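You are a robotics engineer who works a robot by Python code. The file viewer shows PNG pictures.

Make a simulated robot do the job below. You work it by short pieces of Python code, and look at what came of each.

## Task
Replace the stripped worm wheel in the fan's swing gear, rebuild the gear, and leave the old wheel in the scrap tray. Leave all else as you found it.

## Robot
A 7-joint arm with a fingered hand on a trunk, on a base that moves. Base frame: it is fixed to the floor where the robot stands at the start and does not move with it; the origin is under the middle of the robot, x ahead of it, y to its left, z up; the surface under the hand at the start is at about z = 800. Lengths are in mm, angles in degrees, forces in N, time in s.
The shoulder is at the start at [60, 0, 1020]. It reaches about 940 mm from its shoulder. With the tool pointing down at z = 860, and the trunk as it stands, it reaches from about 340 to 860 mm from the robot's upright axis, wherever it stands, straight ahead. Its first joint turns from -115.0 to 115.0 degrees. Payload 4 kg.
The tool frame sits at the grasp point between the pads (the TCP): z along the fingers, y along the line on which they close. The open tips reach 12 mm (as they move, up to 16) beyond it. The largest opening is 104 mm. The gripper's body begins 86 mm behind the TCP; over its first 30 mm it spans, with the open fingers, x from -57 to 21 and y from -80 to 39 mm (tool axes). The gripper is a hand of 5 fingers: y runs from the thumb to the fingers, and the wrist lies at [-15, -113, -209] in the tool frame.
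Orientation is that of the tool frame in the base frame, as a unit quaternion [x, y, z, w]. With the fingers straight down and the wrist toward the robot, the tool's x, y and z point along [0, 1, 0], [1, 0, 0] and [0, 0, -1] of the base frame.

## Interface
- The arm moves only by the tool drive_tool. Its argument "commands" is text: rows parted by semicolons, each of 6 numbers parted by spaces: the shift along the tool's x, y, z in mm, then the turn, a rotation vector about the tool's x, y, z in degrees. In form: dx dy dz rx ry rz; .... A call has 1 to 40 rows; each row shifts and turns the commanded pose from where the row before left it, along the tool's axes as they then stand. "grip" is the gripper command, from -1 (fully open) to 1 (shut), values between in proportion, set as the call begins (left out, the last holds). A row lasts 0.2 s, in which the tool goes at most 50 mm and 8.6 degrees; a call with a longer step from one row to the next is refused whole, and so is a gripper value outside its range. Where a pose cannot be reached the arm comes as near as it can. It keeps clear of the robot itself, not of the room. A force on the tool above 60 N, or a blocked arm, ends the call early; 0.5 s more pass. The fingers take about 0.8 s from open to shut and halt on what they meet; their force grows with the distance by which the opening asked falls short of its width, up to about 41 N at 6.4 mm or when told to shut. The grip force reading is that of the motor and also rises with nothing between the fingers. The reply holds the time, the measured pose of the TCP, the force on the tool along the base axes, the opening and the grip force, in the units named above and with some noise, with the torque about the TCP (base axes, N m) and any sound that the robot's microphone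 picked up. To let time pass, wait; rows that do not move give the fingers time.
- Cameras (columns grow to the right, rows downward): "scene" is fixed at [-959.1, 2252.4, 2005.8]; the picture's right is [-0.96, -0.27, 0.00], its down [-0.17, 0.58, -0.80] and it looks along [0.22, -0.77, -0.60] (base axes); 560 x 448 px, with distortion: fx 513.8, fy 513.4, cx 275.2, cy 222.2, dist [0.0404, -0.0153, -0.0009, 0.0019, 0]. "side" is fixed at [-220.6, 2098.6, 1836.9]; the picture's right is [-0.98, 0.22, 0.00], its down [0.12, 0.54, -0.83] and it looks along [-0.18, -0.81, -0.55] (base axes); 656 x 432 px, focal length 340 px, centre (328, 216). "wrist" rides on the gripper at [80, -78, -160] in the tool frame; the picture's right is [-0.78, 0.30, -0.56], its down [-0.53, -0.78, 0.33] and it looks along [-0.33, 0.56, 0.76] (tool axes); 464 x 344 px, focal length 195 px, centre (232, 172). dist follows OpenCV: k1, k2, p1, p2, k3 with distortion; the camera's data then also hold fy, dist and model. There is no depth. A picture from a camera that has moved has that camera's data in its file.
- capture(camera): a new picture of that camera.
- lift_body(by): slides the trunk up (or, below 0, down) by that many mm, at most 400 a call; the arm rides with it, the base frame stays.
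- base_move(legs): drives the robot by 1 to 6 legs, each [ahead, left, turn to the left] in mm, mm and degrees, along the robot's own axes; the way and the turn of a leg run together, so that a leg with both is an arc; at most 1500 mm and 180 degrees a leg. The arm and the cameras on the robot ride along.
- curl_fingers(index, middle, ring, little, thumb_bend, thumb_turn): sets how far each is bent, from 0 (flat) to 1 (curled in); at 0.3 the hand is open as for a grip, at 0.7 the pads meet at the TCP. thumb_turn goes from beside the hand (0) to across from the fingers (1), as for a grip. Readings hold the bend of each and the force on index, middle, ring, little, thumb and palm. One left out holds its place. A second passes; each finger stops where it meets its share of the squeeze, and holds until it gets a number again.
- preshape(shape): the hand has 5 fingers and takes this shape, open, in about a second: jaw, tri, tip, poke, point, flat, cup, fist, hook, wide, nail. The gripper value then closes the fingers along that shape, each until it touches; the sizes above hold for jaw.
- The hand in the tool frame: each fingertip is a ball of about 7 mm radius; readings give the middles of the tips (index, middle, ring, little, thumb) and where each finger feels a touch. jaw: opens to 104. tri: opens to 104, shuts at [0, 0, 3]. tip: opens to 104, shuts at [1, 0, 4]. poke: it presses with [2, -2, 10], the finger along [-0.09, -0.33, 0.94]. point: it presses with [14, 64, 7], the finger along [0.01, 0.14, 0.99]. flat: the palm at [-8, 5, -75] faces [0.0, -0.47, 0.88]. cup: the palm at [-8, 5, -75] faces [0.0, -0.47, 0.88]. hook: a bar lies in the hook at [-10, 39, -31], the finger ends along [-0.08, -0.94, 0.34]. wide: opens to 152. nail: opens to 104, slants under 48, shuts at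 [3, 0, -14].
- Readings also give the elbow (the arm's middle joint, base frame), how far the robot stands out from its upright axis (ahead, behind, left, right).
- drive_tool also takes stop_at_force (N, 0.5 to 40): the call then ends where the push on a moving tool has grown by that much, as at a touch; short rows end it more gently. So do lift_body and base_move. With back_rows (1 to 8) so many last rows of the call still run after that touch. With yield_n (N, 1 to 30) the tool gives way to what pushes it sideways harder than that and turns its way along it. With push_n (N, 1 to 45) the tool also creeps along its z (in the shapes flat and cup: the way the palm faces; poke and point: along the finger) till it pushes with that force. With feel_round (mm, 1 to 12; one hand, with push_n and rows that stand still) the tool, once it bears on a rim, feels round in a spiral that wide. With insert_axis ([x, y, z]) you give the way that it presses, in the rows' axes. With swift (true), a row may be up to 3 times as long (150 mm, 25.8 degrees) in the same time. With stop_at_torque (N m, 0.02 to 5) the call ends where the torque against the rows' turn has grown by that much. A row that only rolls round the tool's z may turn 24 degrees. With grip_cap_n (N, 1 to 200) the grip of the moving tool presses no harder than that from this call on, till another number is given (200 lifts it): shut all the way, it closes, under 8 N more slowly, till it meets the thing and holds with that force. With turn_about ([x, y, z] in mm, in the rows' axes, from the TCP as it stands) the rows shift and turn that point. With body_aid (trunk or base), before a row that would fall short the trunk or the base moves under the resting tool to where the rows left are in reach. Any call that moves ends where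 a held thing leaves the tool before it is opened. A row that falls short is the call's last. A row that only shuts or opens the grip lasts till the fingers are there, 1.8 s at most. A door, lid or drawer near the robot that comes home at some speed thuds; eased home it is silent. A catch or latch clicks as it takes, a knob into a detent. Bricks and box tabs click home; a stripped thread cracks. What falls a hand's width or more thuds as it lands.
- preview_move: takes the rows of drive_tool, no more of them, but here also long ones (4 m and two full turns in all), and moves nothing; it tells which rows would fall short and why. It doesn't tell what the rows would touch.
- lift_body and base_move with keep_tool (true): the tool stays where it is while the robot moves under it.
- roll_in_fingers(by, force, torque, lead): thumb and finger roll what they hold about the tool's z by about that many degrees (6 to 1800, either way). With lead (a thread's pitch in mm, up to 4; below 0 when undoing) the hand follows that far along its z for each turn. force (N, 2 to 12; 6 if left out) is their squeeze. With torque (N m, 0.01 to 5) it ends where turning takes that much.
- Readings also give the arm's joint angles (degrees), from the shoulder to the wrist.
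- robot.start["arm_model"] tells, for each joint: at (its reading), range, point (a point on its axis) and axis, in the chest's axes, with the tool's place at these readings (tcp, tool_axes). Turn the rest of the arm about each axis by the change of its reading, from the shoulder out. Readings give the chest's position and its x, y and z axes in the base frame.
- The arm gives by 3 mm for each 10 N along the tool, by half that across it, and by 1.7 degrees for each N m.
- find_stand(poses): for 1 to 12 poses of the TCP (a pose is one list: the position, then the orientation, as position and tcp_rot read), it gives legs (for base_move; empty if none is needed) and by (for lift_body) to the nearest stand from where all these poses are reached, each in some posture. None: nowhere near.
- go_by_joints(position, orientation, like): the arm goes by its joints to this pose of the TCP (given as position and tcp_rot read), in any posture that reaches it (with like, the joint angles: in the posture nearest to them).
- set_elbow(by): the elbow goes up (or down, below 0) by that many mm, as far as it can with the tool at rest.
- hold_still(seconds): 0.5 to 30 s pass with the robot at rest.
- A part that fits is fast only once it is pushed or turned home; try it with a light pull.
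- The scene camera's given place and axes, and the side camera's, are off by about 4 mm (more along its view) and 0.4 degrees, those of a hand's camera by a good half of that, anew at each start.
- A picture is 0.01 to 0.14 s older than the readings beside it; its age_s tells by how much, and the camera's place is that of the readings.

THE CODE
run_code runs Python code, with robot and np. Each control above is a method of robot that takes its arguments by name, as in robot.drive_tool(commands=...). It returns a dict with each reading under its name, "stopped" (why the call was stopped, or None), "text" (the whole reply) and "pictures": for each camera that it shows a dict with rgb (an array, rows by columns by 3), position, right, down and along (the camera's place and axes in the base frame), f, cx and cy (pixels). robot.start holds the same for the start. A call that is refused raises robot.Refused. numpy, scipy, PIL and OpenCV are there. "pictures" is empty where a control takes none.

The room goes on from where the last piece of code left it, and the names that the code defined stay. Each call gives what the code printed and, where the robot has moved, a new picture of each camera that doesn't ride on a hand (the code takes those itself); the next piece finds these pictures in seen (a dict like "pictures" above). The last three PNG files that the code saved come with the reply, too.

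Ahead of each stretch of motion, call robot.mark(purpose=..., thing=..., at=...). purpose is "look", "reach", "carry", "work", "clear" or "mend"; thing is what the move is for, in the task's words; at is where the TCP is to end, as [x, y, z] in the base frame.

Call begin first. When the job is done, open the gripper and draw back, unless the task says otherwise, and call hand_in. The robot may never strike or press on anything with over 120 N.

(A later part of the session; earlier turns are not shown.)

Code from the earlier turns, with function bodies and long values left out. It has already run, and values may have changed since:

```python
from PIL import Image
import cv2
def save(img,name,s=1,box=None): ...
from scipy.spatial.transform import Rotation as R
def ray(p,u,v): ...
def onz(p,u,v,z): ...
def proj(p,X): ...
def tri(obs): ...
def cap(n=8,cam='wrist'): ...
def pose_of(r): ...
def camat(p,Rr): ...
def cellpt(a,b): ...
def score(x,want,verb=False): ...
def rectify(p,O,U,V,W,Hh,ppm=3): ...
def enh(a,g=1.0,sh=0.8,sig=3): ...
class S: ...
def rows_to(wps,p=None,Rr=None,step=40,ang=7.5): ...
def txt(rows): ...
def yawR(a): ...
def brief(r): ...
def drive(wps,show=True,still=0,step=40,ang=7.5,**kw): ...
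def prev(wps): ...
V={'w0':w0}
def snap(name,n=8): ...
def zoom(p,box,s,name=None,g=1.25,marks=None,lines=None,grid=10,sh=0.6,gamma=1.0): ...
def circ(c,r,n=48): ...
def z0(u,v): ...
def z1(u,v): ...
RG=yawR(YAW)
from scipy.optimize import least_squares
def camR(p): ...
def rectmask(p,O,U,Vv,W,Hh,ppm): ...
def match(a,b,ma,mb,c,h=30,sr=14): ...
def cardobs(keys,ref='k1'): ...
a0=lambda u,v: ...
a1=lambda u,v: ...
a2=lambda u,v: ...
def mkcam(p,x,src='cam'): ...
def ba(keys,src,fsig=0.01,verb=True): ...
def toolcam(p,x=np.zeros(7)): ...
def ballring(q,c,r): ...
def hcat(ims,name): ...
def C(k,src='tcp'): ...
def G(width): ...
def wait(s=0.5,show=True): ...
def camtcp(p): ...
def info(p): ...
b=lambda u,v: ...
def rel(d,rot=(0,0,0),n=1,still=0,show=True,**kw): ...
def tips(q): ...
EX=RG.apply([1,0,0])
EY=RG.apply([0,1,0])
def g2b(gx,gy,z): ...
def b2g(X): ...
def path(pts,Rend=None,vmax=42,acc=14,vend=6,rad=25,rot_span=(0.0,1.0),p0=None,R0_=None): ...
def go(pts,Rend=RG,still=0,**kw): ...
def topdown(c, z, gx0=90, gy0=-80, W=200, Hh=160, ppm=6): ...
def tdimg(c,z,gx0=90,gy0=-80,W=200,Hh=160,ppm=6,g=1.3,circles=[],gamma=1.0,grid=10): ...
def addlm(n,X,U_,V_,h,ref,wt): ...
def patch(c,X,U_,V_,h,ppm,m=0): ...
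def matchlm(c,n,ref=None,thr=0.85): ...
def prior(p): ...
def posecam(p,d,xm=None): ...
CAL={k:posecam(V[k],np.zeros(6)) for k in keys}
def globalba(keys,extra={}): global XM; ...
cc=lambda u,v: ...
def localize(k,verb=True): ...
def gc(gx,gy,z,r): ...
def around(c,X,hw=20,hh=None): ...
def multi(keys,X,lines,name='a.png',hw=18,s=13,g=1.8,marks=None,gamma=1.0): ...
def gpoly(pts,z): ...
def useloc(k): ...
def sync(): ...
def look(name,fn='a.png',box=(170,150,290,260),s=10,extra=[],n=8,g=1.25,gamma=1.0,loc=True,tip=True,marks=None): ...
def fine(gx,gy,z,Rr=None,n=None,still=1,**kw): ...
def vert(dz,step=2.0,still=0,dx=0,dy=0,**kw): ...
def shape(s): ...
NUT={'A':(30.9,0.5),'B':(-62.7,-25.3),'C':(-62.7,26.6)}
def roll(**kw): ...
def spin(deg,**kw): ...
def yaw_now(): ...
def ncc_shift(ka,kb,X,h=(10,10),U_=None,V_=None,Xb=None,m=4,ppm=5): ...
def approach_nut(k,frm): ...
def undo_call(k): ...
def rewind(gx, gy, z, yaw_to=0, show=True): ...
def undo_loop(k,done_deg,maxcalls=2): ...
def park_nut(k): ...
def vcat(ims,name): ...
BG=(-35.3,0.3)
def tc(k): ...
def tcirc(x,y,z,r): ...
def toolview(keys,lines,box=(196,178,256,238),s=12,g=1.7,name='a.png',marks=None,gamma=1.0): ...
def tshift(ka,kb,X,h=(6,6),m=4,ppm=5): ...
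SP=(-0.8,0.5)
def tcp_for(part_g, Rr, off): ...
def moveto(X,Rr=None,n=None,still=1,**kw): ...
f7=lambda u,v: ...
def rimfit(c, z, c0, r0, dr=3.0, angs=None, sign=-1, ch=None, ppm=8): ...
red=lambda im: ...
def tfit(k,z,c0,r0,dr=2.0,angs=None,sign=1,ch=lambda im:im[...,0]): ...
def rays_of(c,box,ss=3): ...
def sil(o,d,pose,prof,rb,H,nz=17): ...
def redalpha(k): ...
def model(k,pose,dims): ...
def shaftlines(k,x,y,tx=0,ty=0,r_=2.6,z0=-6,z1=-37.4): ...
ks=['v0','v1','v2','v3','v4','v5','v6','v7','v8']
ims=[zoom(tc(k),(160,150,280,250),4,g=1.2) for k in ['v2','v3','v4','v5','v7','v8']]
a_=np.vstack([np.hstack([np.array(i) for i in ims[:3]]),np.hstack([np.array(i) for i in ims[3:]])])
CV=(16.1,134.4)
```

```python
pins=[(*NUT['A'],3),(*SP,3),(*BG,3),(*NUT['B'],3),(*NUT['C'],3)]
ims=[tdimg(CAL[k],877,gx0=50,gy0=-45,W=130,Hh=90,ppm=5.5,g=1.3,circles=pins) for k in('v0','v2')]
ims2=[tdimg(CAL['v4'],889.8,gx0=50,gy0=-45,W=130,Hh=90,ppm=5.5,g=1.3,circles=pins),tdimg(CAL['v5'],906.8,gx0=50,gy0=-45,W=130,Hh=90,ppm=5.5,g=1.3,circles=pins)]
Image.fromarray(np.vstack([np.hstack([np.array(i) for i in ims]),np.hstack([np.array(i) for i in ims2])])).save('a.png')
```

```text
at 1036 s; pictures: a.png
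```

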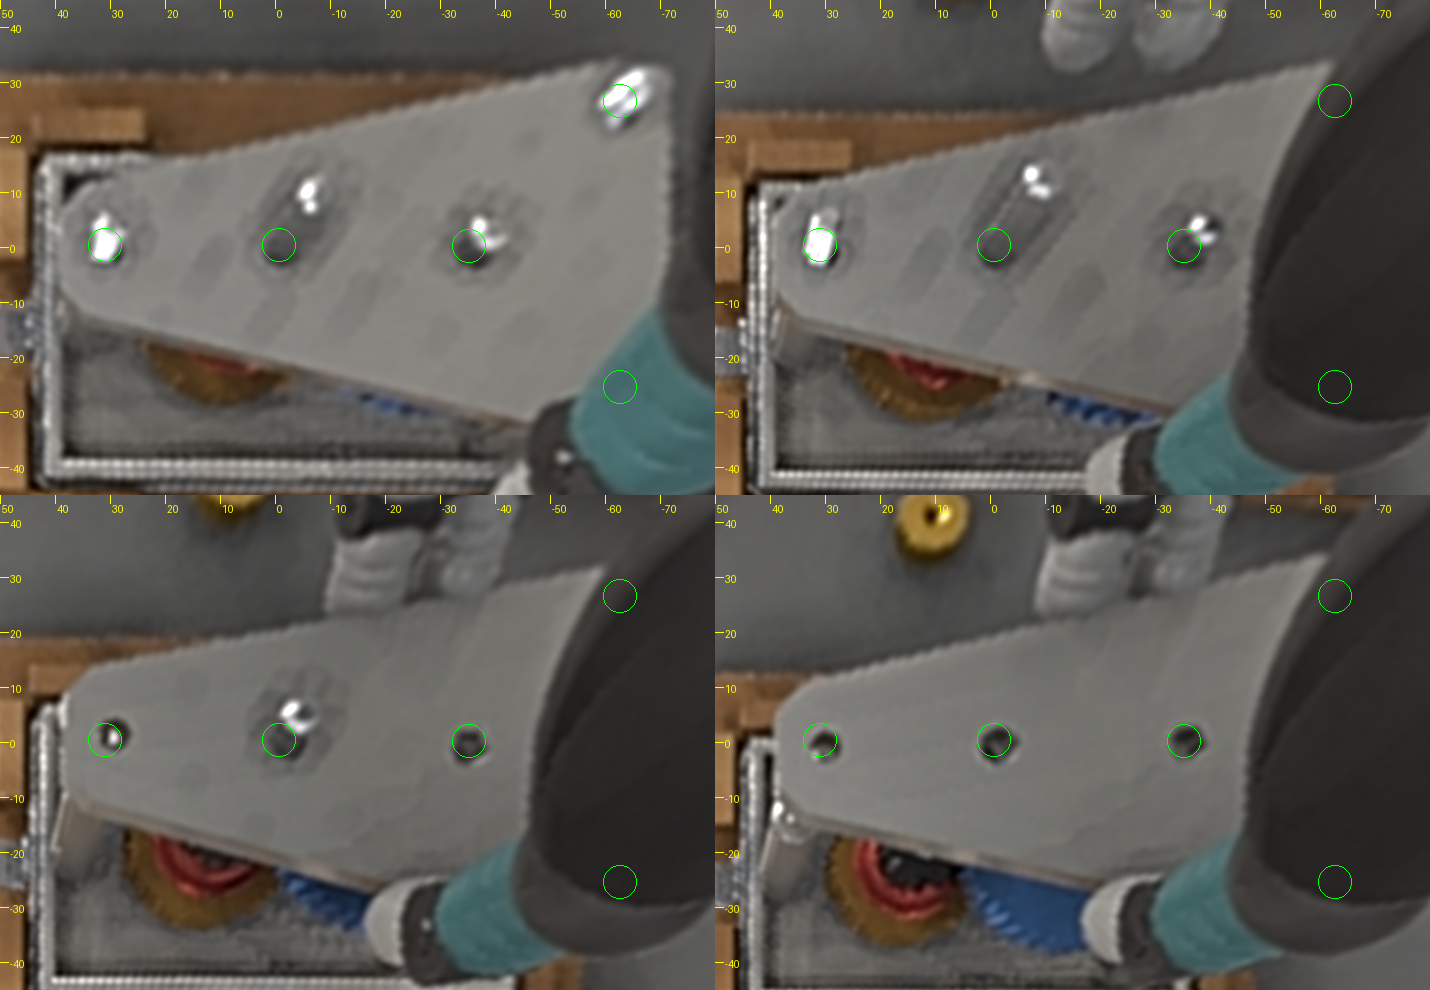

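```python
def lum(c): return np.asarray(c['rgb'],np.float32).mean(2)
def edge_pts(c,T,p0,p1,nrm,w=2.0,step=1.5):
    # T maps cover coords (x,y) to 3D; returns picture points on the strongest bright->dark edge along nrm
    p0,p1,nrm=map(lambda v:np.array(v,float),(p0,p1,nrm));nrm/=np.linalg.norm(nrm)
    n=int(np.linalg.norm(p1-p0)/step);s=np.linspace(0,1,n);d=np.arange(-w,w,0.05)
    Pc=p0+(p1-p0)*s[:,None,None]+nrm*d[None,:,None]
    uv=proj(c,T(Pc)).astype(np.float32)
    pr=cv2.remap(lum(c),uv[...,0]-0.5,uv[...,1]-0.5,cv2.INTER_CUBIC)
    pr=cv2.GaussianBlur(pr,(0,0),sigmaX=4,sigmaY=0.8);g=-np.gradient(pr,axis=1);i=g[:,3:-3].argmax(1)+3
    return uv[np.arange(n),i],g[np.arange(n),i]*20
def hole_pt(c,T,xy,r0=3.0):
    angs=np.radians(np.arange(0,360,8));rr=np.arange(r0-1.8,r0+1.8,0.05);c0=np.array(xy,float)
    for it in range(3):
        Pc=c0+np.stack([np.cos(angs),np.sin(angs)],-1)[:,None]*rr[None,:,None]
        uv=proj(c,T(Pc)).astype(np.float32)
        pr=cv2.GaussianBlur(cv2.remap(lum(c),uv[...,0]-0.5,uv[...,1]-0.5,cv2.INTER_CUBIC),(0,0),sigmaX=3,sigmaY=0.8)
        bg=np.median(pr[:,-6:]);lo=np.minimum.accumulate(pr[:,::-1],1)[:,::-1]
        # outermost radius where it is darker than the face by a third of that ray's full contrast
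        th=bg-np.maximum(0.45*(bg-pr.min(1)),5)
        i=np.array([np.max(np.nonzero(pr[a]<th[a])[0],initial=0) for a in range(len(angs))]);ok=i>0
        P_=Pc[np.arange(len(angs)),i][ok]
        o=least_squares(lambda x:np.hypot(*(P_-x[:2]).T)-x[2],[*c0,r0],loss='cauchy',f_scale=0.2);c0=o.x[:2]
    return proj(c,T(c0[None]))[0],o.x[2]
def Tg(pose):  # pose in the gear frame: x,y,z,rx,ry,rz(deg) about the point (-26,0.5)
    Rp=R.from_rotvec(pose[3:6],degrees=True);M=np.c_[EX,EY,[0,0,1.]];O_=g2b(0,0,0)
    def T(Pc):
        Q=np.concatenate([Pc-[-26,0.5],np.zeros(Pc.shape[:-1]+(1,))],-1)
        Q=Q@Rp.as_matrix().T+pose[:3]
        return Q@M.T+O_
    return T
def back(c,T,uv):
    o=T(np.array([[0.,0]]))[0];ax=T(np.array([[1.,0]]))[0]-o;ay=T(np.array([[0,1.]]))[0]-o;n=np.cross(ax,ay);out=[]
    for u,v in uv:
        p,d=ray(c,u,v);X=p+d*((o-p)@n)/(d@n);out.append([(X-o)@ax,(X-o)@ay])
    return np.array(out)
def robline(P_,swap=False):
    x,y=(P_[:,1],P_[:,0]) if swap else (P_[:,0],P_[:,1])
    o=least_squares(lambda q:q[0]+q[1]*x-y,np.polyfit(x,y,1)[::-1],loss='cauchy',f_scale=0.15);return np.r_[o.x,np.median(np.abs(o.fun))]
T0=Tg(np.array([-26,0.5,877,0,0,0]))
for k in('v0','v1','v2','v3'):
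    c=CAL[k]
    a=robline(back(c,T0,edge_pts(c,T0,(25,13.7),(-52,32),(0.23,1))[0]))
    b=robline(back(c,T0,edge_pts(c,T0,(28,-12),(-18,-23),(0.23,-1),w=1.5)[0]))
    print(k,np.round(a,3),np.round(b,3))
for k,z in(('v8',818),('o0',818),('v8',816),('o0',816)):
    c=CAL[k];T=Tg(np.array([15.4-(818-z)*0.4,133.0+(818-z)*0.45,z,0,0,0]))
    hs=[hole_pt(c,T,h) for h in(NUT['A'],SP,BG)]
    a=robline(back(c,T,edge_pts(c,T,(25,13.7),(-52,32),(0.23,1))[0]))
    b=robline(back(c,T,edge_pts(c,T,(28,-12),(-18,-23),(0.23,-1),w=1.5)[0]))
    print(k,z,back(c,T,[h[0] for h in hs]).round(2).tolist(),[round(h[1],2) for h in hs],np.round(a,3),np.round(b,3))
```

```text
v0 [19.97 -0.24  0.07] [-19.85   0.24   0.03]
v1 [19.66 -0.24  0.05] [-19.89   0.24   0.01]
v2 [19.51 -0.24  0.05] [-19.9    0.24   0.03]
v3 [19.4  -0.23  0.1 ] [-19.92   0.24   0.03]
v8 818 [[30.13, 1.33], [-1.91, 1.08], [-36.83, 0.62]] [np.float64(2.72), np.float64(3.12), np.float64(3.1)] [21.13 -0.23  0.04] [-19.36   0.25   0.05]
o0 818 [[30.19, 1.21], [-1.85, 0.94], [-36.89, 0.6]] [np.float64(2.68), np.float64(3.12), np.float64(3.16)] [21.07 -0.23  0.04] [-19.43   0.25   0.05]
v8 816 [[30.62, 1.39], [-1.82, 1.13], [-37.16, 0.66]] [np.float64(2.75), np.float64(3.16), np.float64(3.14)] [21.23 -0.23  0.03] [-19.56   0.25   0.04]
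o0 816 [[30.71, 1.2], [-1.69, 0.92], [-37.11, 0.57]] [np.float64(2.71), np.float64(3.16), np.float64(3.19)] [21.18 -0.23  0.03] [-19.66   0.25   0.03]
at 1036 s; pictures: none, as the robot has not moved
```

```python
HC=[(30.9,0.45),(-0.8,0.45),(-35.4,0.45)]
def Tt(pose):
    Rp=R.from_rotvec(pose[3:6],degrees=True).as_matrix()
    def T(Pc):
        Q=np.concatenate([Pc-[-26,0.45],np.zeros(Pc.shape[:-1]+(1,))],-1)
        return Q@Rp.T+pose[:3]
    return T
def coverfit(k,p0=(0,-0.5,1.3,0,0,0),holes=(0,1,2),W=20.2,tp=1.0,zp=None,fr=[(25,-2),(-42,-54)],verb=True):
    c=tc(k);pose=np.array(p0,float)
    for it in range(3):
        T=Tt(pose)
        hs=[hole_pt(c,T,HC[i])[0] for i in holes]
        fe=np.vstack([edge_pts(c,T,(a,0.45+W-0.24*a),(b,0.45+W-0.24*b),(0.23,1),w=2.5 if it==0 else 1.5)[0] for a,b in fr])
        ne=edge_pts(c,T,(28,0.45-W+0.24*28),(-16,0.45-W-0.24*16),(0.23,-1),w=1.5)[0]
        def f(x):
            T=Tt(x[:6]);H_=back(c,T,hs)-np.array(HC)[list(holes)] if len(holes) else np.zeros((0,2))
            a=back(c,T,fe);b=back(c,T,ne)
            return np.r_[H_.ravel()/0.1,(a[:,1]-(0.45+W+x[6]-0.24*a[:,0]))/0.3,(b[:,1]-(0.45-W-x[6]+0.24*b[:,0]))/0.3,x[6]/0.3,x[3]/tp,x[4]/tp,[] if zp is None else (x[2]-zp[0])/zp[1]]
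        o=least_squares(f,np.r_[pose,0],loss='soft_l1');pose=o.x[:6]
    if verb: print(k,'pose',pose.round(2),'dW',o.x[6].round(2),'res',np.abs(o.fun[:2*len(holes)]*0.1).max().round(2) if len(holes) else None,'holes',Tt(pose)(np.array(HC)).round(2).tolist())
    return pose
for tp in(0.2,2.0):
    print('tp',tp)
    coverfit('v4',holes=(2,),tp=tp)
    for k in('v5','v6','v7','v8'): coverfit(k,tp=tp)
    coverfit('o0',p0=(-1,0,19,0,0,0),tp=tp)
```

```text
tp 0.2
v4 pose [ 0.15 -1.68  0.7   0.09  0.04  2.4 ] dW -0.08 res 0.01 holes [[57.0, 0.7, 0.67], [25.33, -0.63, 0.69], [-9.24, -2.07, 0.71]]
v5 pose [-1.44 -1.47  1.59  0.05  0.01 -0.56] dW -0.0 res 0.09 holes [[55.46, -2.03, 1.58], [23.76, -1.72, 1.58], [-10.84, -1.38, 1.59]]
v6 pose [-1.49 -1.48  1.51  0.06  0.    0.01] dW 0.11 res 0.13 holes [[55.41, -1.47, 1.51], [23.71, -1.48, 1.51], [-10.89, -1.48, 1.51]]
v7 pose [-1.21 -1.76  1.13  0.02 -0.02  0.77] dW 0.15 res 0.12 holes [[55.68, -0.99, 1.15], [23.98, -1.42, 1.14], [-10.61, -1.88, 1.13]]
v8 pose [-1.29 -1.95  1.22  0.02  0.01  0.19] dW 0.16 res 0.11 holes [[55.61, -1.76, 1.21], [23.91, -1.87, 1.22], [-10.69, -1.99, 1.22]]
o0 pose [-0.93 -1.2  18.4   0.02 -0.    0.75] dW 0.11 res 0.05 holes [[55.96, -0.45, 18.4], [24.27, -0.87, 18.4], [-10.33, -1.32, 18.4]]
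tp 2.0
v4 pose [ 0.67 -2.32 -0.62  1.49  2.18  1.2 ] dW -0.07 res 0.04 holes [[57.52, -1.1, -2.77], [25.85, -1.78, -1.57], [-8.72, -2.52, -0.26]]
v5 pose [-1.35 -1.55  1.37  0.88  0.26 -0.72] dW 0.1 res 0.09 holes [[55.54, -2.27, 1.11], [23.85, -1.87, 1.26], [-10.75, -1.43, 1.42]]
v6 pose [-1.45 -1.5   1.39  0.95  0.14 -0.11] dW 0.24 res 0.11 holes [[55.45, -1.61, 1.25], [23.75, -1.55, 1.33], [-10.85, -1.49, 1.41]]
v7 pose [-1.31 -1.65  1.32  0.31 -0.38  0.93] dW 0.24 res 0.11 holes [[55.59, -0.72, 1.7], [23.89, -1.24, 1.49], [-10.7, -1.8, 1.26]]
v8 pose [-1.27 -1.98  1.15  0.31  0.12  0.13] dW 0.18 res 0.1 holes [[55.63, -1.85, 1.04], [23.93, -1.92, 1.1], [-10.67, -2.0, 1.17]]
o0 pose [-0.93 -1.19 18.41  0.31 -0.02  0.75] dW 0.16 res 0.03 holes [[55.96, -0.44, 18.43], [24.26, -0.86, 18.42], [-10.33, -1.31, 18.41]]
at 1036 s; pictures: none, as the robot has not moved
```

```python
fine(15.3,133.5,821.3,RG,n=4,stop_at_force=3)
c=look('o1',None); p=coverfit('o1',tp=0.2)
```

```text
t 1037.2 p [ 721.5 -106.6  821.3] rot [ -0.16  -0.16 -10.62] F [0.4, -0.4, 0.5] T [-0.02, 0.0, -0.01] w 69.5 gf 0.2 ff [0.0, 0.0, 0.1, 0.1, 0.0, 0.1] stop: None
    ["joints allow a turn about the tool's z of: [20.0, -90.0]"]
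   loc o1 n 15 near 1 d [-1.25  0.22 -0.08  0.03  0.02 -0.  ] rms 0.12 TCP(g) [ 15.26 133.44 821.22] tilt(g) [-0.02 -0.14 -0.15]
o1 pose [-0.53 -1.06  1.93  0.01  0.02  0.76] dW 0.18 res 0.1 holes [[56.36, -0.31, 1.9], [24.67, -0.73, 1.92], [-9.93, -1.18, 1.93]]
at 1037 s; pictures: scene, side
```

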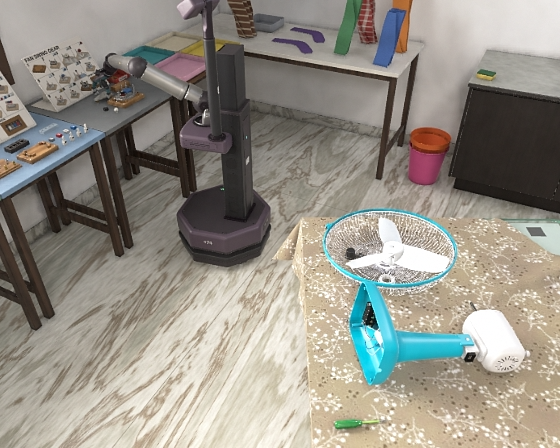

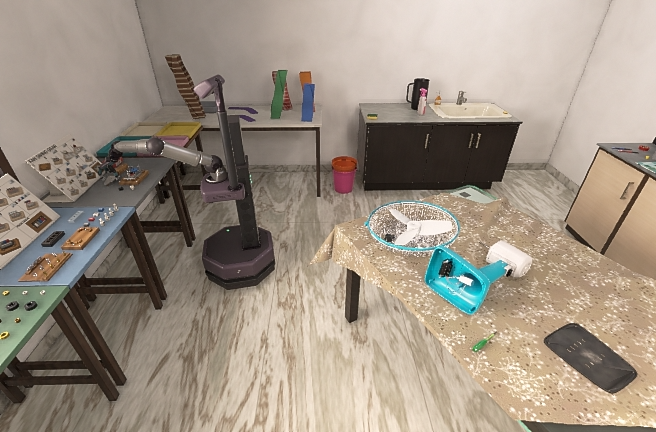

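```python
r=rel([0,0,0],still=2,grip=1,grip_cap_n=6)
c=look('o2',None); p=coverfit('o2',tp=0.3)
assert min(r['finger forces'][0],r['finger forces'][1],r['finger forces'][4])>1
robot.mark(purpose='carry',thing='cover',at=g2b(-25,1.5,877.6).round(1).tolist())
r=drive([(S.p*0+pose_of(S.r)[0]+S.off+[0,0,28],None,7)]) if sync() is None else None
c=look('o3','a.png',box=(130,130,290,270),s=6,g=1.2); p=coverfit('o3',tp=0.3);p=coverfit('o3',tp=2)
```

```text
t 1039.1 p [ 721.5 -106.7  821.3] rot [ -0.24  -0.08 -11.12] F [-0.3, -0.3, 0.2] T [0.01, -0.01, -0.03] w 48.6 gf 6.0 ff [2.3, 3.1, 0.1, 0.0, 5.6, 0.0] stop: None
    ['mean force: [0.08, -0.15, -0.15]', 'touch: [[6.2, 23.4, 4.6], [-10.2, 27.0, 3.7], -, -, [-1.4, -29.0, 3.2]]', "joints allow a turn about the tool's z of: [20.0, -90.0]"]
   tips [7.9, 28.6, 3.8] [-9.8, 32.2, 3.2] [-1.0, -33.4, 3.0]
   loc o2 n 15 near 1 d [-1.19  0.42 -0.72  0.    0.05  0.03] rms 0.12 TCP(g) [ 15.37 133.48 820.58] tilt(g) [-0.02 -0.15  0.32]
o2 pose [-1.02 -2.06  1.14  0.    0.    0.51] dW 0.17 res 0.12 holes [[55.88, -1.56, 1.14], [24.18, -1.84, 1.14], [-10.42, -2.15, 1.14]]
t 1040.5 p [ 720.8 -105.7  848.9] rot [ -0.24  -0.08 -11.12] F [-0.1, 0.4, -0.9] T [-0.01, 0.0, -0.02] w 48.1 gf 6.3 ff [2.3, 3.2, 0.0, 0.1, 5.5, 0.0] stop: None
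    ['touch: [[6.8, 22.6, 4.0], [-10.2, 27.3, 2.8], -, -, [-0.8, -29.3, 3.4]]', "joints allow a turn about the tool's z of: [20.0, -80.0]"]
   loc o3 n 20 near 1 d [-0.33 -0.68 -0.29 -0.    0.04 -0.01] rms 0.12 TCP(g) [ 15.31 133.65 848.61] tilt(g) [-0.02 -0.13  0.32]
o3 pose [-0.72 -2.27  1.13  0.08 -0.08  0.03] dW -0.01 res 0.13 holes [[56.18, -2.24, 1.21], [24.48, -2.26, 1.17], [-10.12, -2.28, 1.12]]
o3 pose [-0.84 -2.11  1.4   0.66 -0.65  0.27] dW 0.13 res 0.07 holes [[56.05, -1.84, 2.04], [24.36, -1.99, 1.68], [-10.24, -2.15, 1.29]]
at 1040 s; pictures: scene, side, a.png
```

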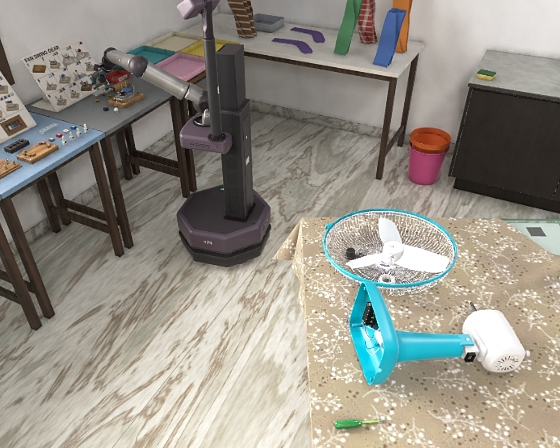

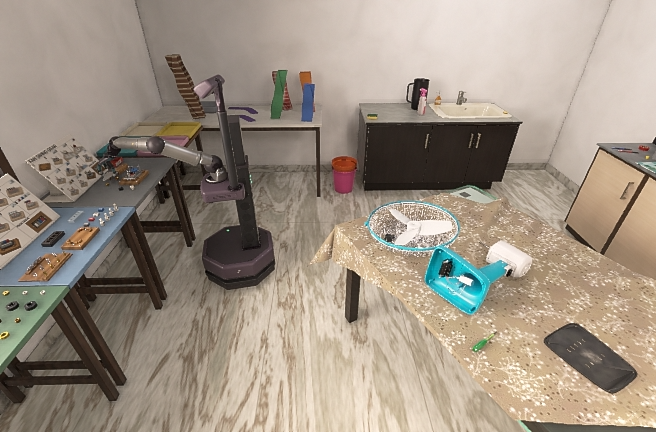

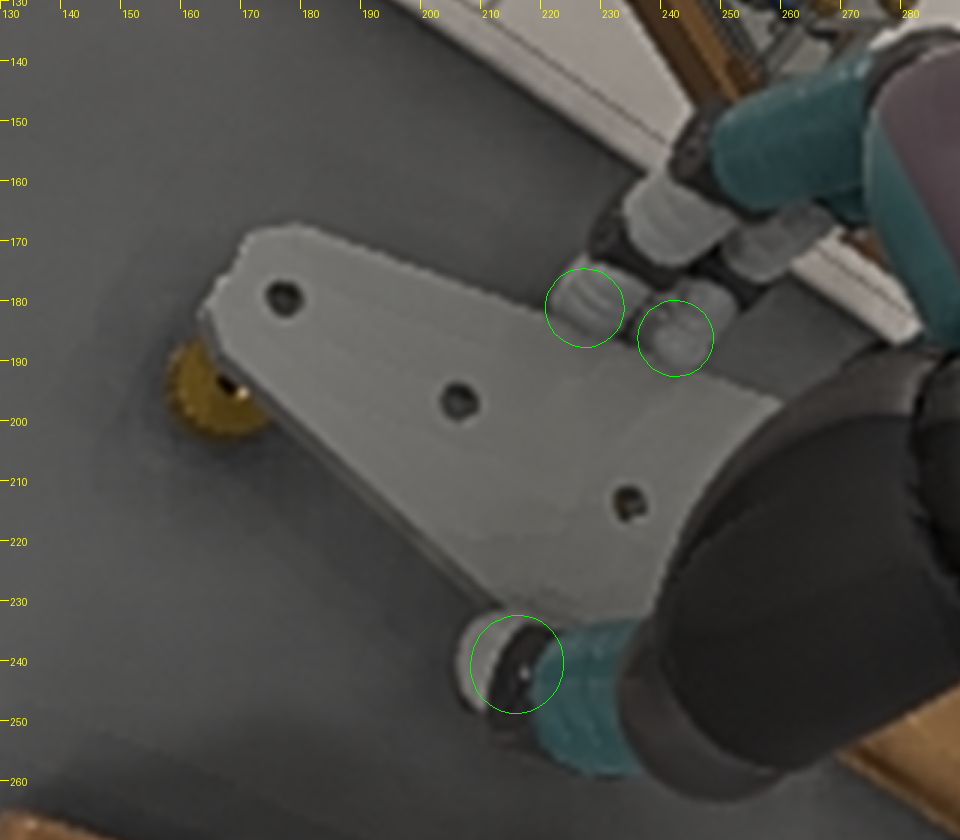

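```python
CT=(-25.2,2.55)
r=go([g2b(15.3,130,922),g2b(*CT,928),g2b(*CT,908)],RG,rad=30,vmax=32,acc=10,vend=4,still=1)
c=look('o4','a.png',box=(130,130,290,270),s=6,g=1.2,extra=[gc(*SP,897,2.6),gc(*NUT['A'],886,2.5)]); p=coverfit('o4',tp=0.3);p=coverfit('o4',tp=2)
def cover_world(k,p):
    pt,Rt=CAL[k]['tcp'];T=Tt(p)
    X=T(np.array(HC+[NUT['B'],NUT['C']]));return np.array([b2g(pt+Rt.apply(x)) for x in X])
print(cover_world('o4',p).round(2))
```

```text
t 1042.9 p [ 585.5 -121.5  908.5] rot [  0.16  -0.16 -10.71] F [0.6, 0.1, -1.1] T [-0.01, -0.03, 0.01] w 48.1 gf 5.9 ff [2.3, 2.9, 0.0, 0.1, 5.3, 0.0] stop: None
    ['touch: [[7.4, 21.7, 4.5], [-10.2, 27.0, 3.7], -, -, [-1.3, -29.1, 3.3]]', "joints allow a turn about the tool's z of: [30.0, -120.0]"]
   loc o4 n 36 near 16 d [-0.52 -1.06 -0.37 -0.01 -0.02 -0.05] rms 0.24 TCP(g) [-25.75   3.52 908.13] tilt(g) [-0.19  0.23 -0.07]
o4 pose [-0.75 -2.43  0.63  0.11 -0.06 -0.17] dW -0.1 res 0.23 holes [[56.15, -2.6, 0.69], [24.45, -2.51, 0.66], [-10.15, -2.4, 0.62]]
o4 pose [-0.91 -2.16  0.99  1.23 -0.83  0.12] dW 0.15 res 0.29 holes [[55.98, -2.05, 1.81], [24.28, -2.11, 1.36], [-10.31, -2.18, 0.86]]
[[ 30.23   1.41 906.53]
 [ -1.47   1.39 906.86]
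 [-36.06   1.36 907.23]
 [-63.34 -24.4  907.97]
 [-63.39  27.49 907.04]]
at 1043 s; pictures: scene, side, a.png
```

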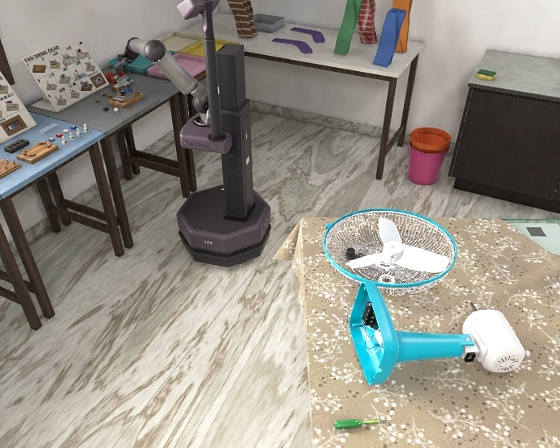

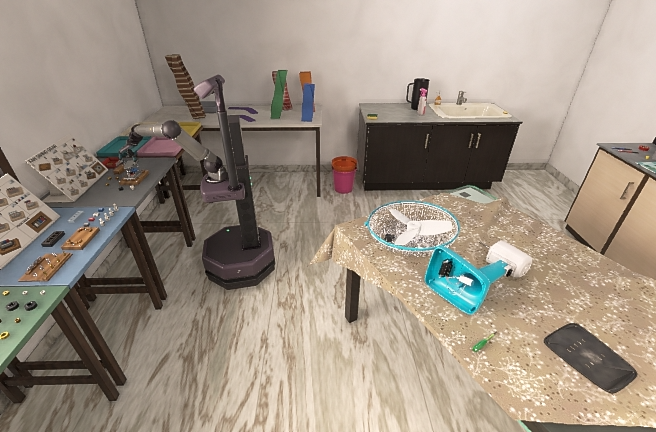

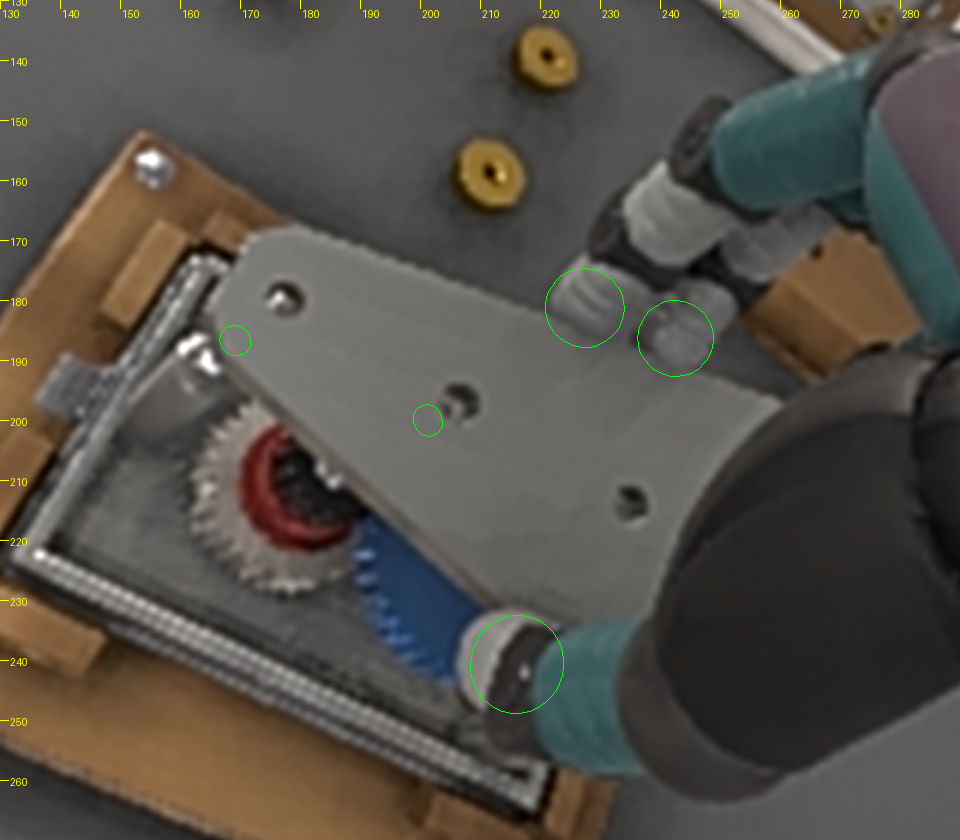

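```python
CT=(-25.15,2.6)
fine(*CT,904,RG,n=3,stop_at_force=2.5)
c=look('o5','a.png',box=(160,160,250,230),s=11,g=1.3,extra=[gc(*SP,897,2.6),gc(*NUT['A'],886,2.5)]); p=coverfit('o5',tp=0.3);p=coverfit('o5',tp=1.0,holes=(0,2))
print(cover_world('o5',p).round(2))
```

```text
t 1043.9 p [ 585.  -120.6  903.8] rot [  0.16  -0.16 -10.71] F [-0.6, -0.1, -1.6] T [-0.04, 0.0, -0.01] w 48.1 gf 6.2 ff [2.3, 3.0, 0.0, 0.1, 5.4, 0.0] stop: None
    ['touch: [[7.1, 22.2, 4.0], [-9.7, 27.2, 3.7], -, -, [-1.2, -29.6, 3.0]]', "joints allow a turn about the tool's z of: [30.0, -120.0]"]
   loc o5 n 35 near 15 d [-0.11 -0.66 -0.16  0.01  0.   -0.  ] rms 0.32 TCP(g) [-24.5    3.19 903.64] tilt(g) [-0.17  0.23 -0.07]
o5 pose [-0.83 -2.32  0.88  0.11 -0.03 -0.16] dW -0.08 res 0.22 holes [[56.07, -2.48, 0.91], [24.37, -2.39, 0.9], [-10.23, -2.29, 0.88]]
o5 pose [-0.77 -2.43  0.58  0.74  0.42 -0.4 ] dW -0.01 res 0.21 holes [[56.13, -2.83, 0.17], [24.43, -2.61, 0.4], [-10.17, -2.37, 0.65]]
[[ 31.63   0.29 903.69]
 [ -0.07   0.55 903.33]
 [-34.66   0.84 902.94]
 [-62.18 -24.69 902.88]
 [-61.74  27.21 902.37]]
at 1044 s; pictures: scene, side, a.png
```

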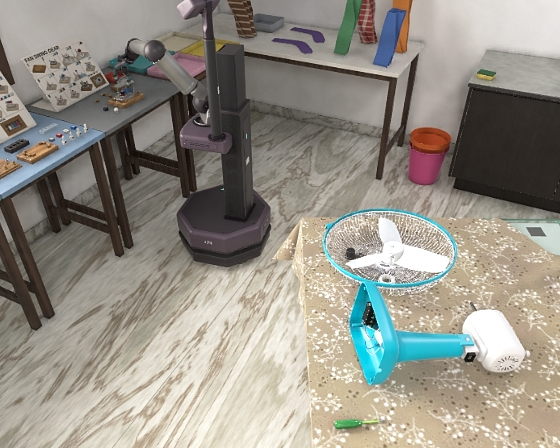

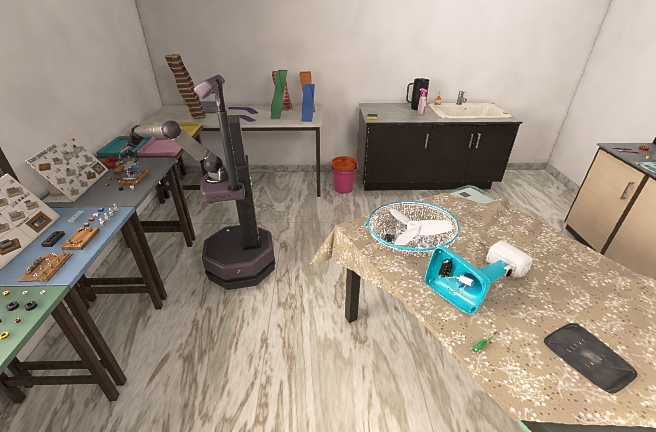

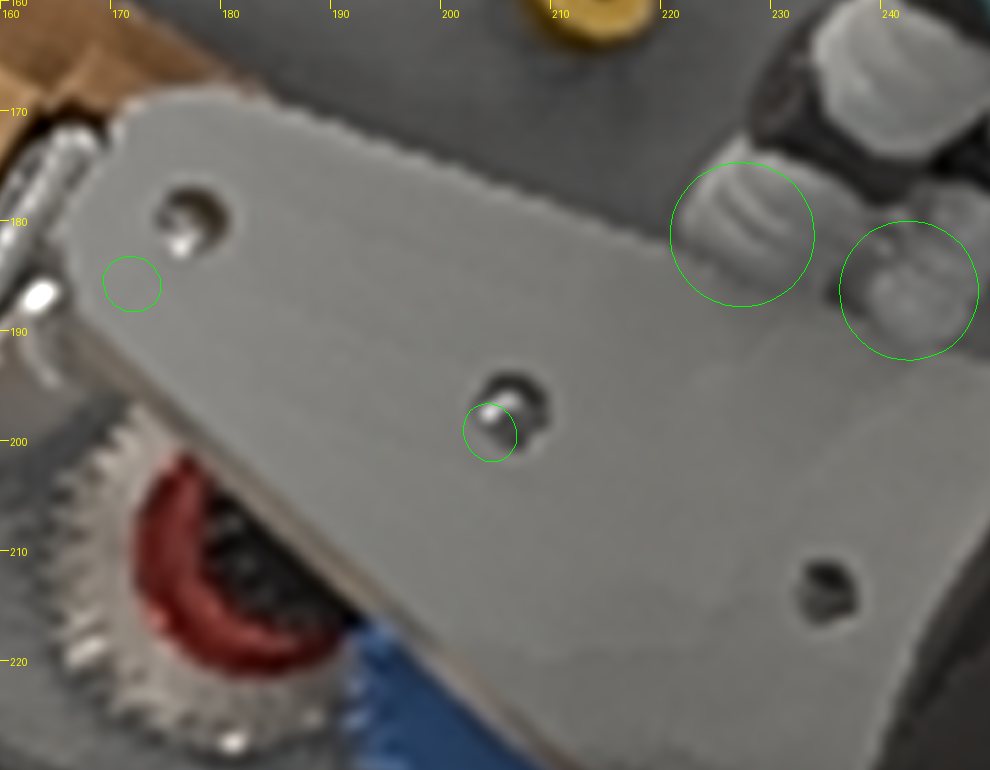

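```python
sync()
r=drive([(g2b(-25.0,2.8,902.8),None,0.9),(g2b(-25.1,2.8,892.8),None,1.0)],stop_at_force=2)
c=look('o6','a.png',box=(160,160,250,230),s=11,g=1.3,extra=[gc(*SP,897,2.6),gc(*NUT['A'],886,2.5),gc(*BG,884,2.5)]); p=coverfit('o6',tp=0.3,holes=(0,2));print(cover_world('o6',p).round(2));p=coverfit('o6',tp=1.5,holes=(0,2))
print(cover_world('o6',p).round(2))
```

```text
t 1047.0 p [ 583.4 -120.5  892.5] rot [  0.16  -0.16 -10.71] F [0.1, -0.4, -0.8] T [0.0, 0.0, -0.01] w 48.1 gf 5.9 ff [2.3, 2.9, 0.0, 0.0, 5.2, 0.0] stop: None
    ['touch: [[7.1, 22.1, 4.8], [-10.1, 26.5, 3.5], -, -, [-0.6, -29.5, 3.7]]', "joints allow a turn about the tool's z of: [30.0, -120.0]"]
   loc o6 n 31 near 14 d [-0.07 -0.59  0.04  0.   -0.01  0.01] rms 0.3 TCP(g) [-24.61   1.63 892.54] tilt(g) [-0.14  0.18 -0.04]
o6 pose [-0.99 -2.25  0.92  0.13  0.03 -0.1 ] dW -0.02 res 0.06 holes [[55.91, -2.35, 0.88], [24.21, -2.3, 0.9], [-10.39, -2.24, 0.92]]
[[ 31.3   -0.76 891.83]
 [ -0.4   -0.68 891.71]
 [-35.    -0.59 891.58]
 [-62.36 -26.28 891.48]
 [-62.24  25.62 891.49]]
o6 pose [-0.84 -2.42  0.52  1.15  0.56 -0.4 ] dW 0.09 res 0.04 holes [[56.06, -2.8, -0.04], [24.36, -2.59, 0.27], [-10.24, -2.35, 0.61]]
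[[ 31.44  -1.21 892.75]
 [ -0.25  -0.97 892.34]
 [-34.85  -0.71 891.9 ]
 [-62.35 -26.25 892.  ]
 [-61.94  25.64 891.09]]
at 1047 s; pictures: scene, side, a.png
```

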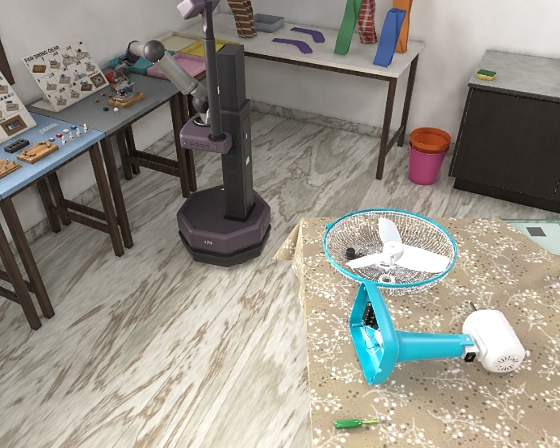

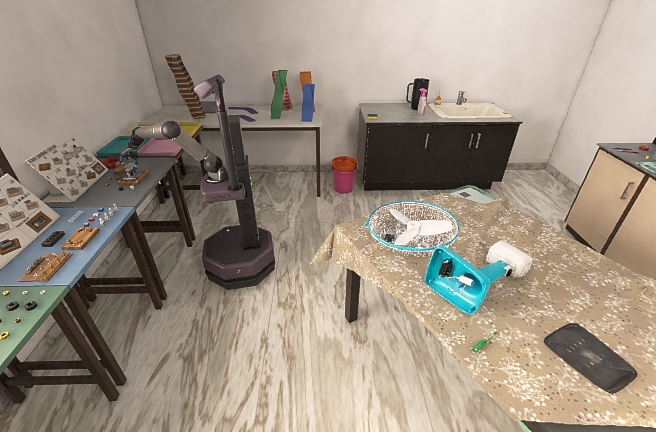

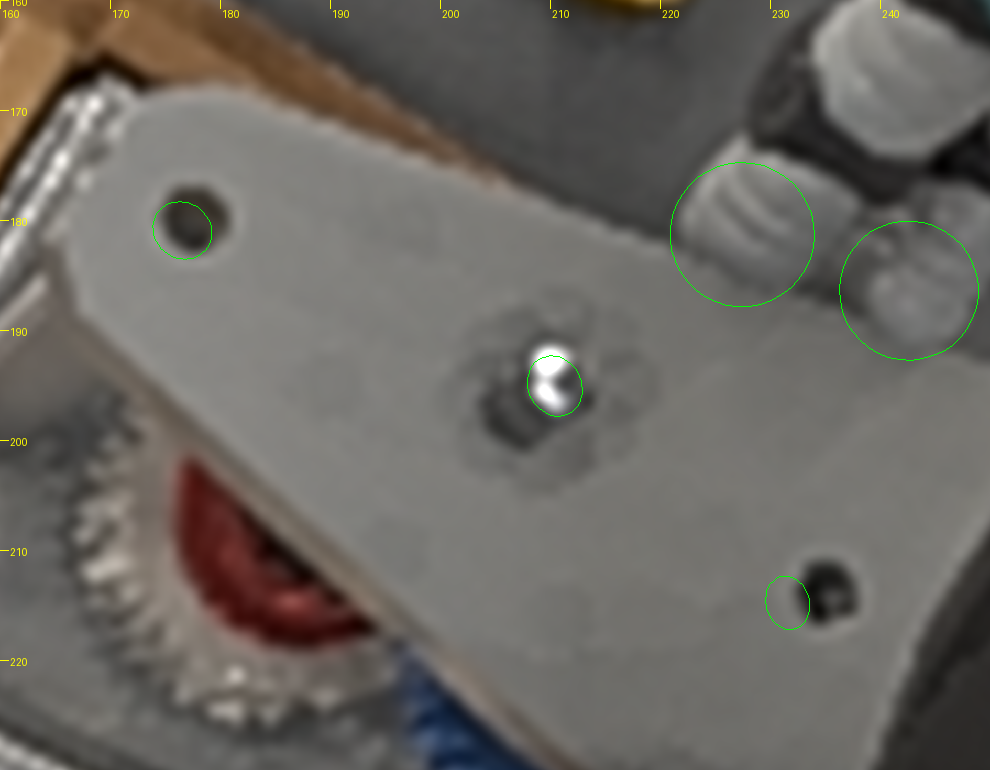

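```python
fine(-25.0,2.65,891.9,None,n=1)
c=look('o7','a.png',box=(160,160,250,230),s=11,g=1.3,extra=[gc(*SP,897,2.6),gc(*NUT['A'],886,2.5),gc(*BG,884,2.5)]); p=coverfit('o7',tp=0.3,holes=(0,2));print(cover_world('o7',p).round(2))
```

```text
t 1047.7 p [ 584.6 -122.1  892.1] rot [  0.16  -0.16 -10.71] F [0.3, 0.1, -0.6] T [-0.03, -0.01, 0.01] w 48.1 gf 6.4 ff [2.3, 3.0, 0.1, 0.1, 5.2, 0.0] stop: None
    ['touch: [[6.5, 21.5, 4.3], [-9.9, 27.0, 4.5], -, -, [-0.5, -29.4, 3.3]]', "joints allow a turn about the tool's z of: [30.0, -120.0]"]
   loc o7 n 32 near 15 d [-0.92  0.38 -0.65 -0.   -0.04  0.02] rms 0.3 TCP(g) [-25.17   2.09 891.45] tilt(g) [-0.17  0.19 -0.06]
o7 pose [-0.91 -2.35  0.79  0.09  0.01 -0.12] dW -0.05 res 0.07 holes [[55.99, -2.47, 0.78], [24.29, -2.41, 0.78], [-10.31, -2.33, 0.79]]
[[ 30.82  -0.44 890.85]
 [ -0.88  -0.34 890.74]
 [-35.48  -0.23 890.62]
 [-62.86 -25.89 890.49]
 [-62.69  26.   890.57]]
at 1048 s; pictures: scene, side, a.png
```

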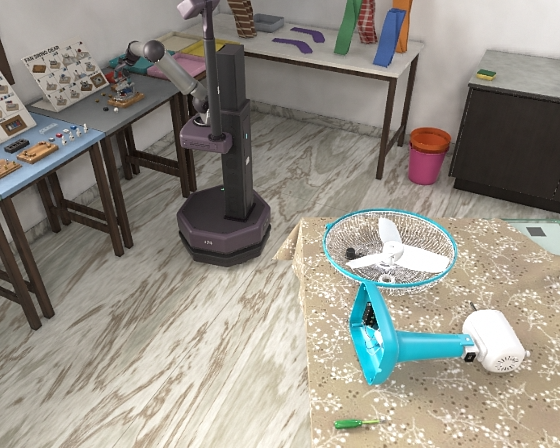

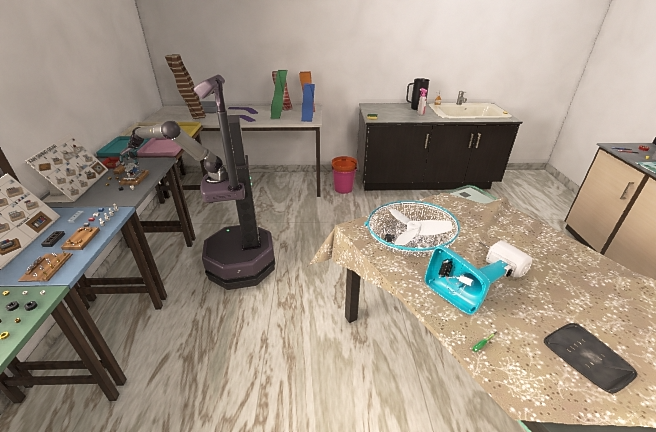

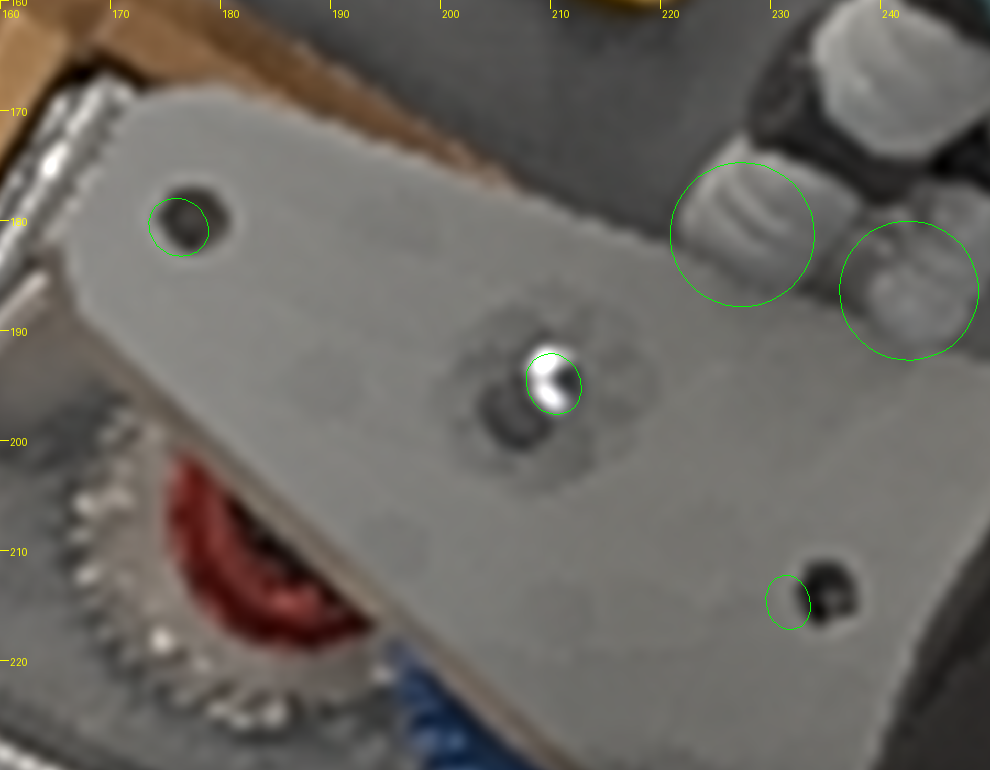

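```python
sync()
r=drive([(g2b(-25.15,2.75,891.1),None,0.8),(g2b(-25.15,2.75,875),None,0.8)],stop_at_force=2.5)
c=look('o8','a.png',box=(160,160,250,230),s=11,g=1.3,extra=[gc(*SP,897,2.6),gc(*NUT['A'],886,2.5),gc(*BG,884,2.5)]); p=coverfit('o8',tp=1.5,holes=());print(cover_world('o8',p).round(2))
```

```text
t 1051.7 p [ 585.6 -120.8  880.7] rot [  0.08  -0.08 -10.71] F [-0.5, 1.5, 0.1] T [0.0, -0.01, -0.01] w 48.1 gf 6.4 ff [2.1, 2.9, 0.0, 0.1, 5.5, 0.1] stop: stopped in row 18: the force on the tool changed by as much as was asked; the commanded pose now lies on the row's line, as far along as the tool got
    ['touch: [[6.8, 21.9, 4.2], [-10.4, 26.3, 4.2], -, -, [-1.2, -29.3, 3.0]]', "joints allow a turn about the tool's z of: [30.0, -120.0]", "stopped in row 18: the force on the tool changed by as much as was asked; the commanded pose now lies on the row's line, as far along as the tool got"]
   loc o8 n 33 near 17 d [-0.56 -1.11 -0.19  0.    0.04 -0.07] rms 0.31 TCP(g) [-25.1    3.46 880.51] tilt(g) [-0.19  0.19 -0.06]
o8 pose [ -29.94  -78.91 -160.3    -0.      0.     -0.03] dW 0.0 res None holes [[26.96, -78.94, -160.3], [-4.74, -78.92, -160.3], [-39.34, -78.9, -160.3]]
[[   1.25  -76.03 1040.64]
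 [ -30.45  -75.98 1040.53]
 [ -65.05  -75.93 1040.42]
 [ -92.39 -101.63 1040.24]
 [ -92.31  -49.73 1040.42]]
at 1052 s; pictures: scene, side, a.png
```

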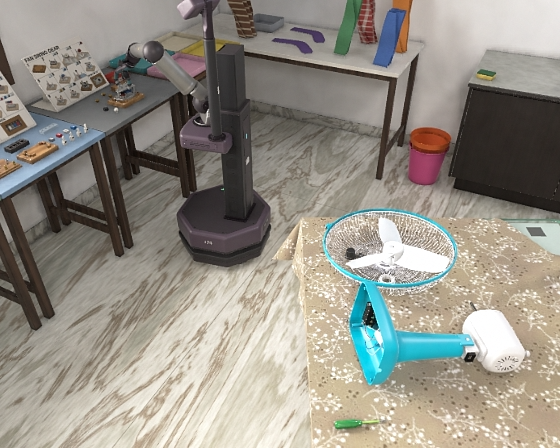

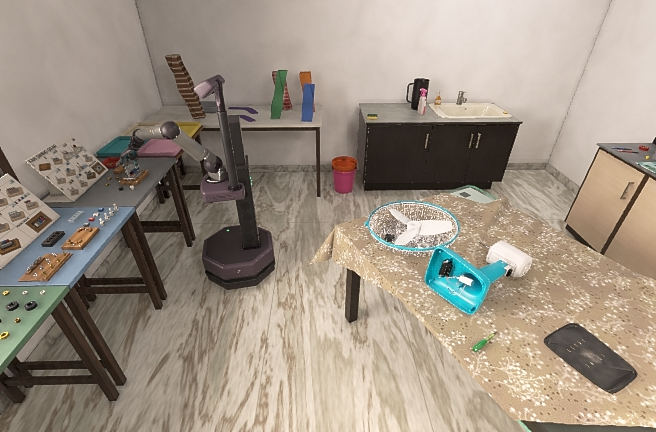

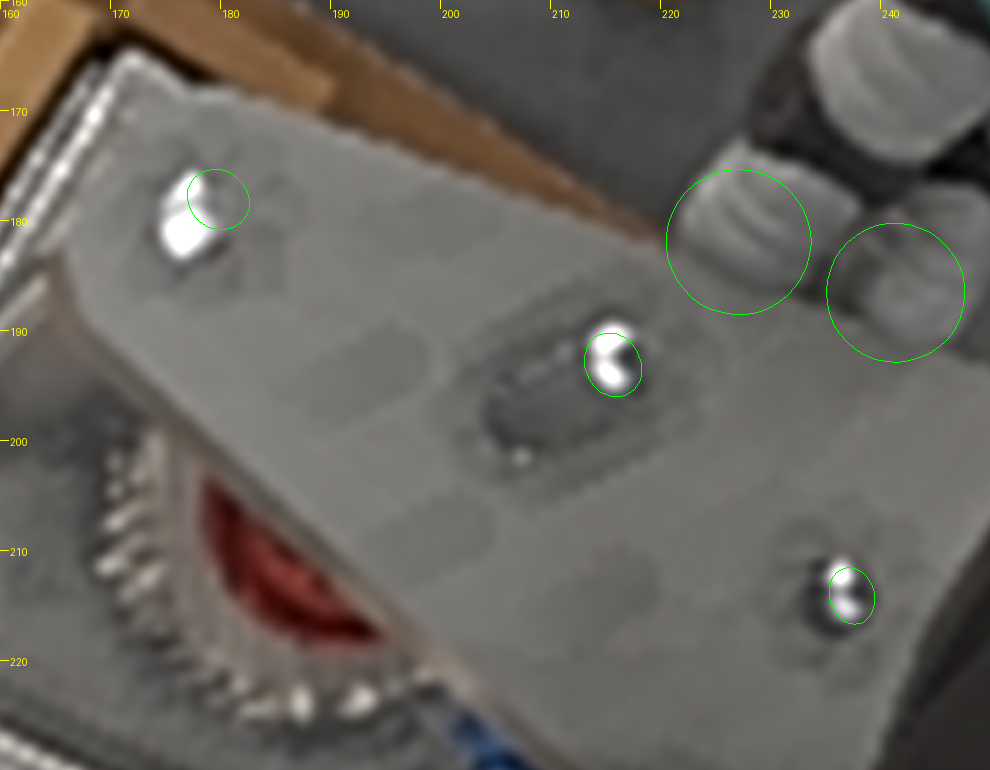

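```python
sync()
r=drive([(g2b(-25.05,2.7,880),None,0.9),(g2b(-25.05,2.7,874.5),None,0.7)],stop_at_force=3)
r=wait(0.5)
c=look('o9',None)
ims=[zoom(CAL[k],(160,160,250,230),8,g=1.3,lines=[gc(*SP,897,2.6),gc(*NUT['A'],886,2.5),gc(*BG,884,2.5)]) for k in('v3','o9')]
hcat(ims,'a.png')
for k in('v3','o9'):
    c=CAL[k]
    a=robline(back(c,T0,edge_pts(c,T0,(25,13.7),(-2,20),(0.23,1))[0]))
    b=robline(back(c,T0,edge_pts(c,T0,(28,-12),(-18,-23),(0.23,-1),w=1.5)[0]))
    print(k,np.round(a,3),np.round(b,3))
```

```text
t 1054.3 p [ 584.7 -121.8  878. ] rot [  0.08  -0.08 -10.71] F [0.1, 0.1, 1.3] T [-0.03, 0.0, 0.0] w 47.8 gf 5.8 ff [2.3, 3.1, 0.0, 0.2, 5.4, 0.0] stop: stopped in row 10: the force on the tool changed by as much as was asked; the commanded pose now lies on the row's line, as far along as the tool got
    ['touch: [[6.8, 22.1, 4.0], [-9.8, 26.1, 3.9], -, -, [-1.1, -29.4, 3.5]]', "joints allow a turn about the tool's z of: [30.0, -130.0]", "stopped in row 10: the force on the tool changed by as much as was asked; the commanded pose now lies on the row's line, as far along as the tool got"]
t 1054.8 p [ 584.8 -121.9  877.9] rot [  0.16  -0.16 -10.71] F [-0.2, 0.2, 1.2] T [0.01, -0.01, 0.0] w 47.8 gf 6.2 ff [2.2, 3.0, 0.1, 0.0, 5.8, 0.1] stop: None
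    ['mean force: [-0.1, 0.18, 0.45]', 'touch: [[6.8, 21.9, 3.8], [-10.1, 25.9, 3.6], -, -, [-1.1, -28.3, 2.9]]']
   tips [9.1, 26.5, 4.2] [0.3, -35.0, 2.5] bend [0.54, 0.52, 1.0, 1.0, 0.5, 1.0]
   loc o9 n 31 near 16 d [-0.28 -0.03 -0.54 -0.02  0.01  0.01] rms 0.27 TCP(g) [-25.22   2.95 877.36] tilt(g) [-0.19  0.27 -0.06]
v3 [19.46 -0.24  0.05] [-19.92   0.24   0.03]
o9 [20.35 -0.23  0.03] [-19.71   0.24   0.02]
at 1055 s; pictures: scene, side, a.png
```

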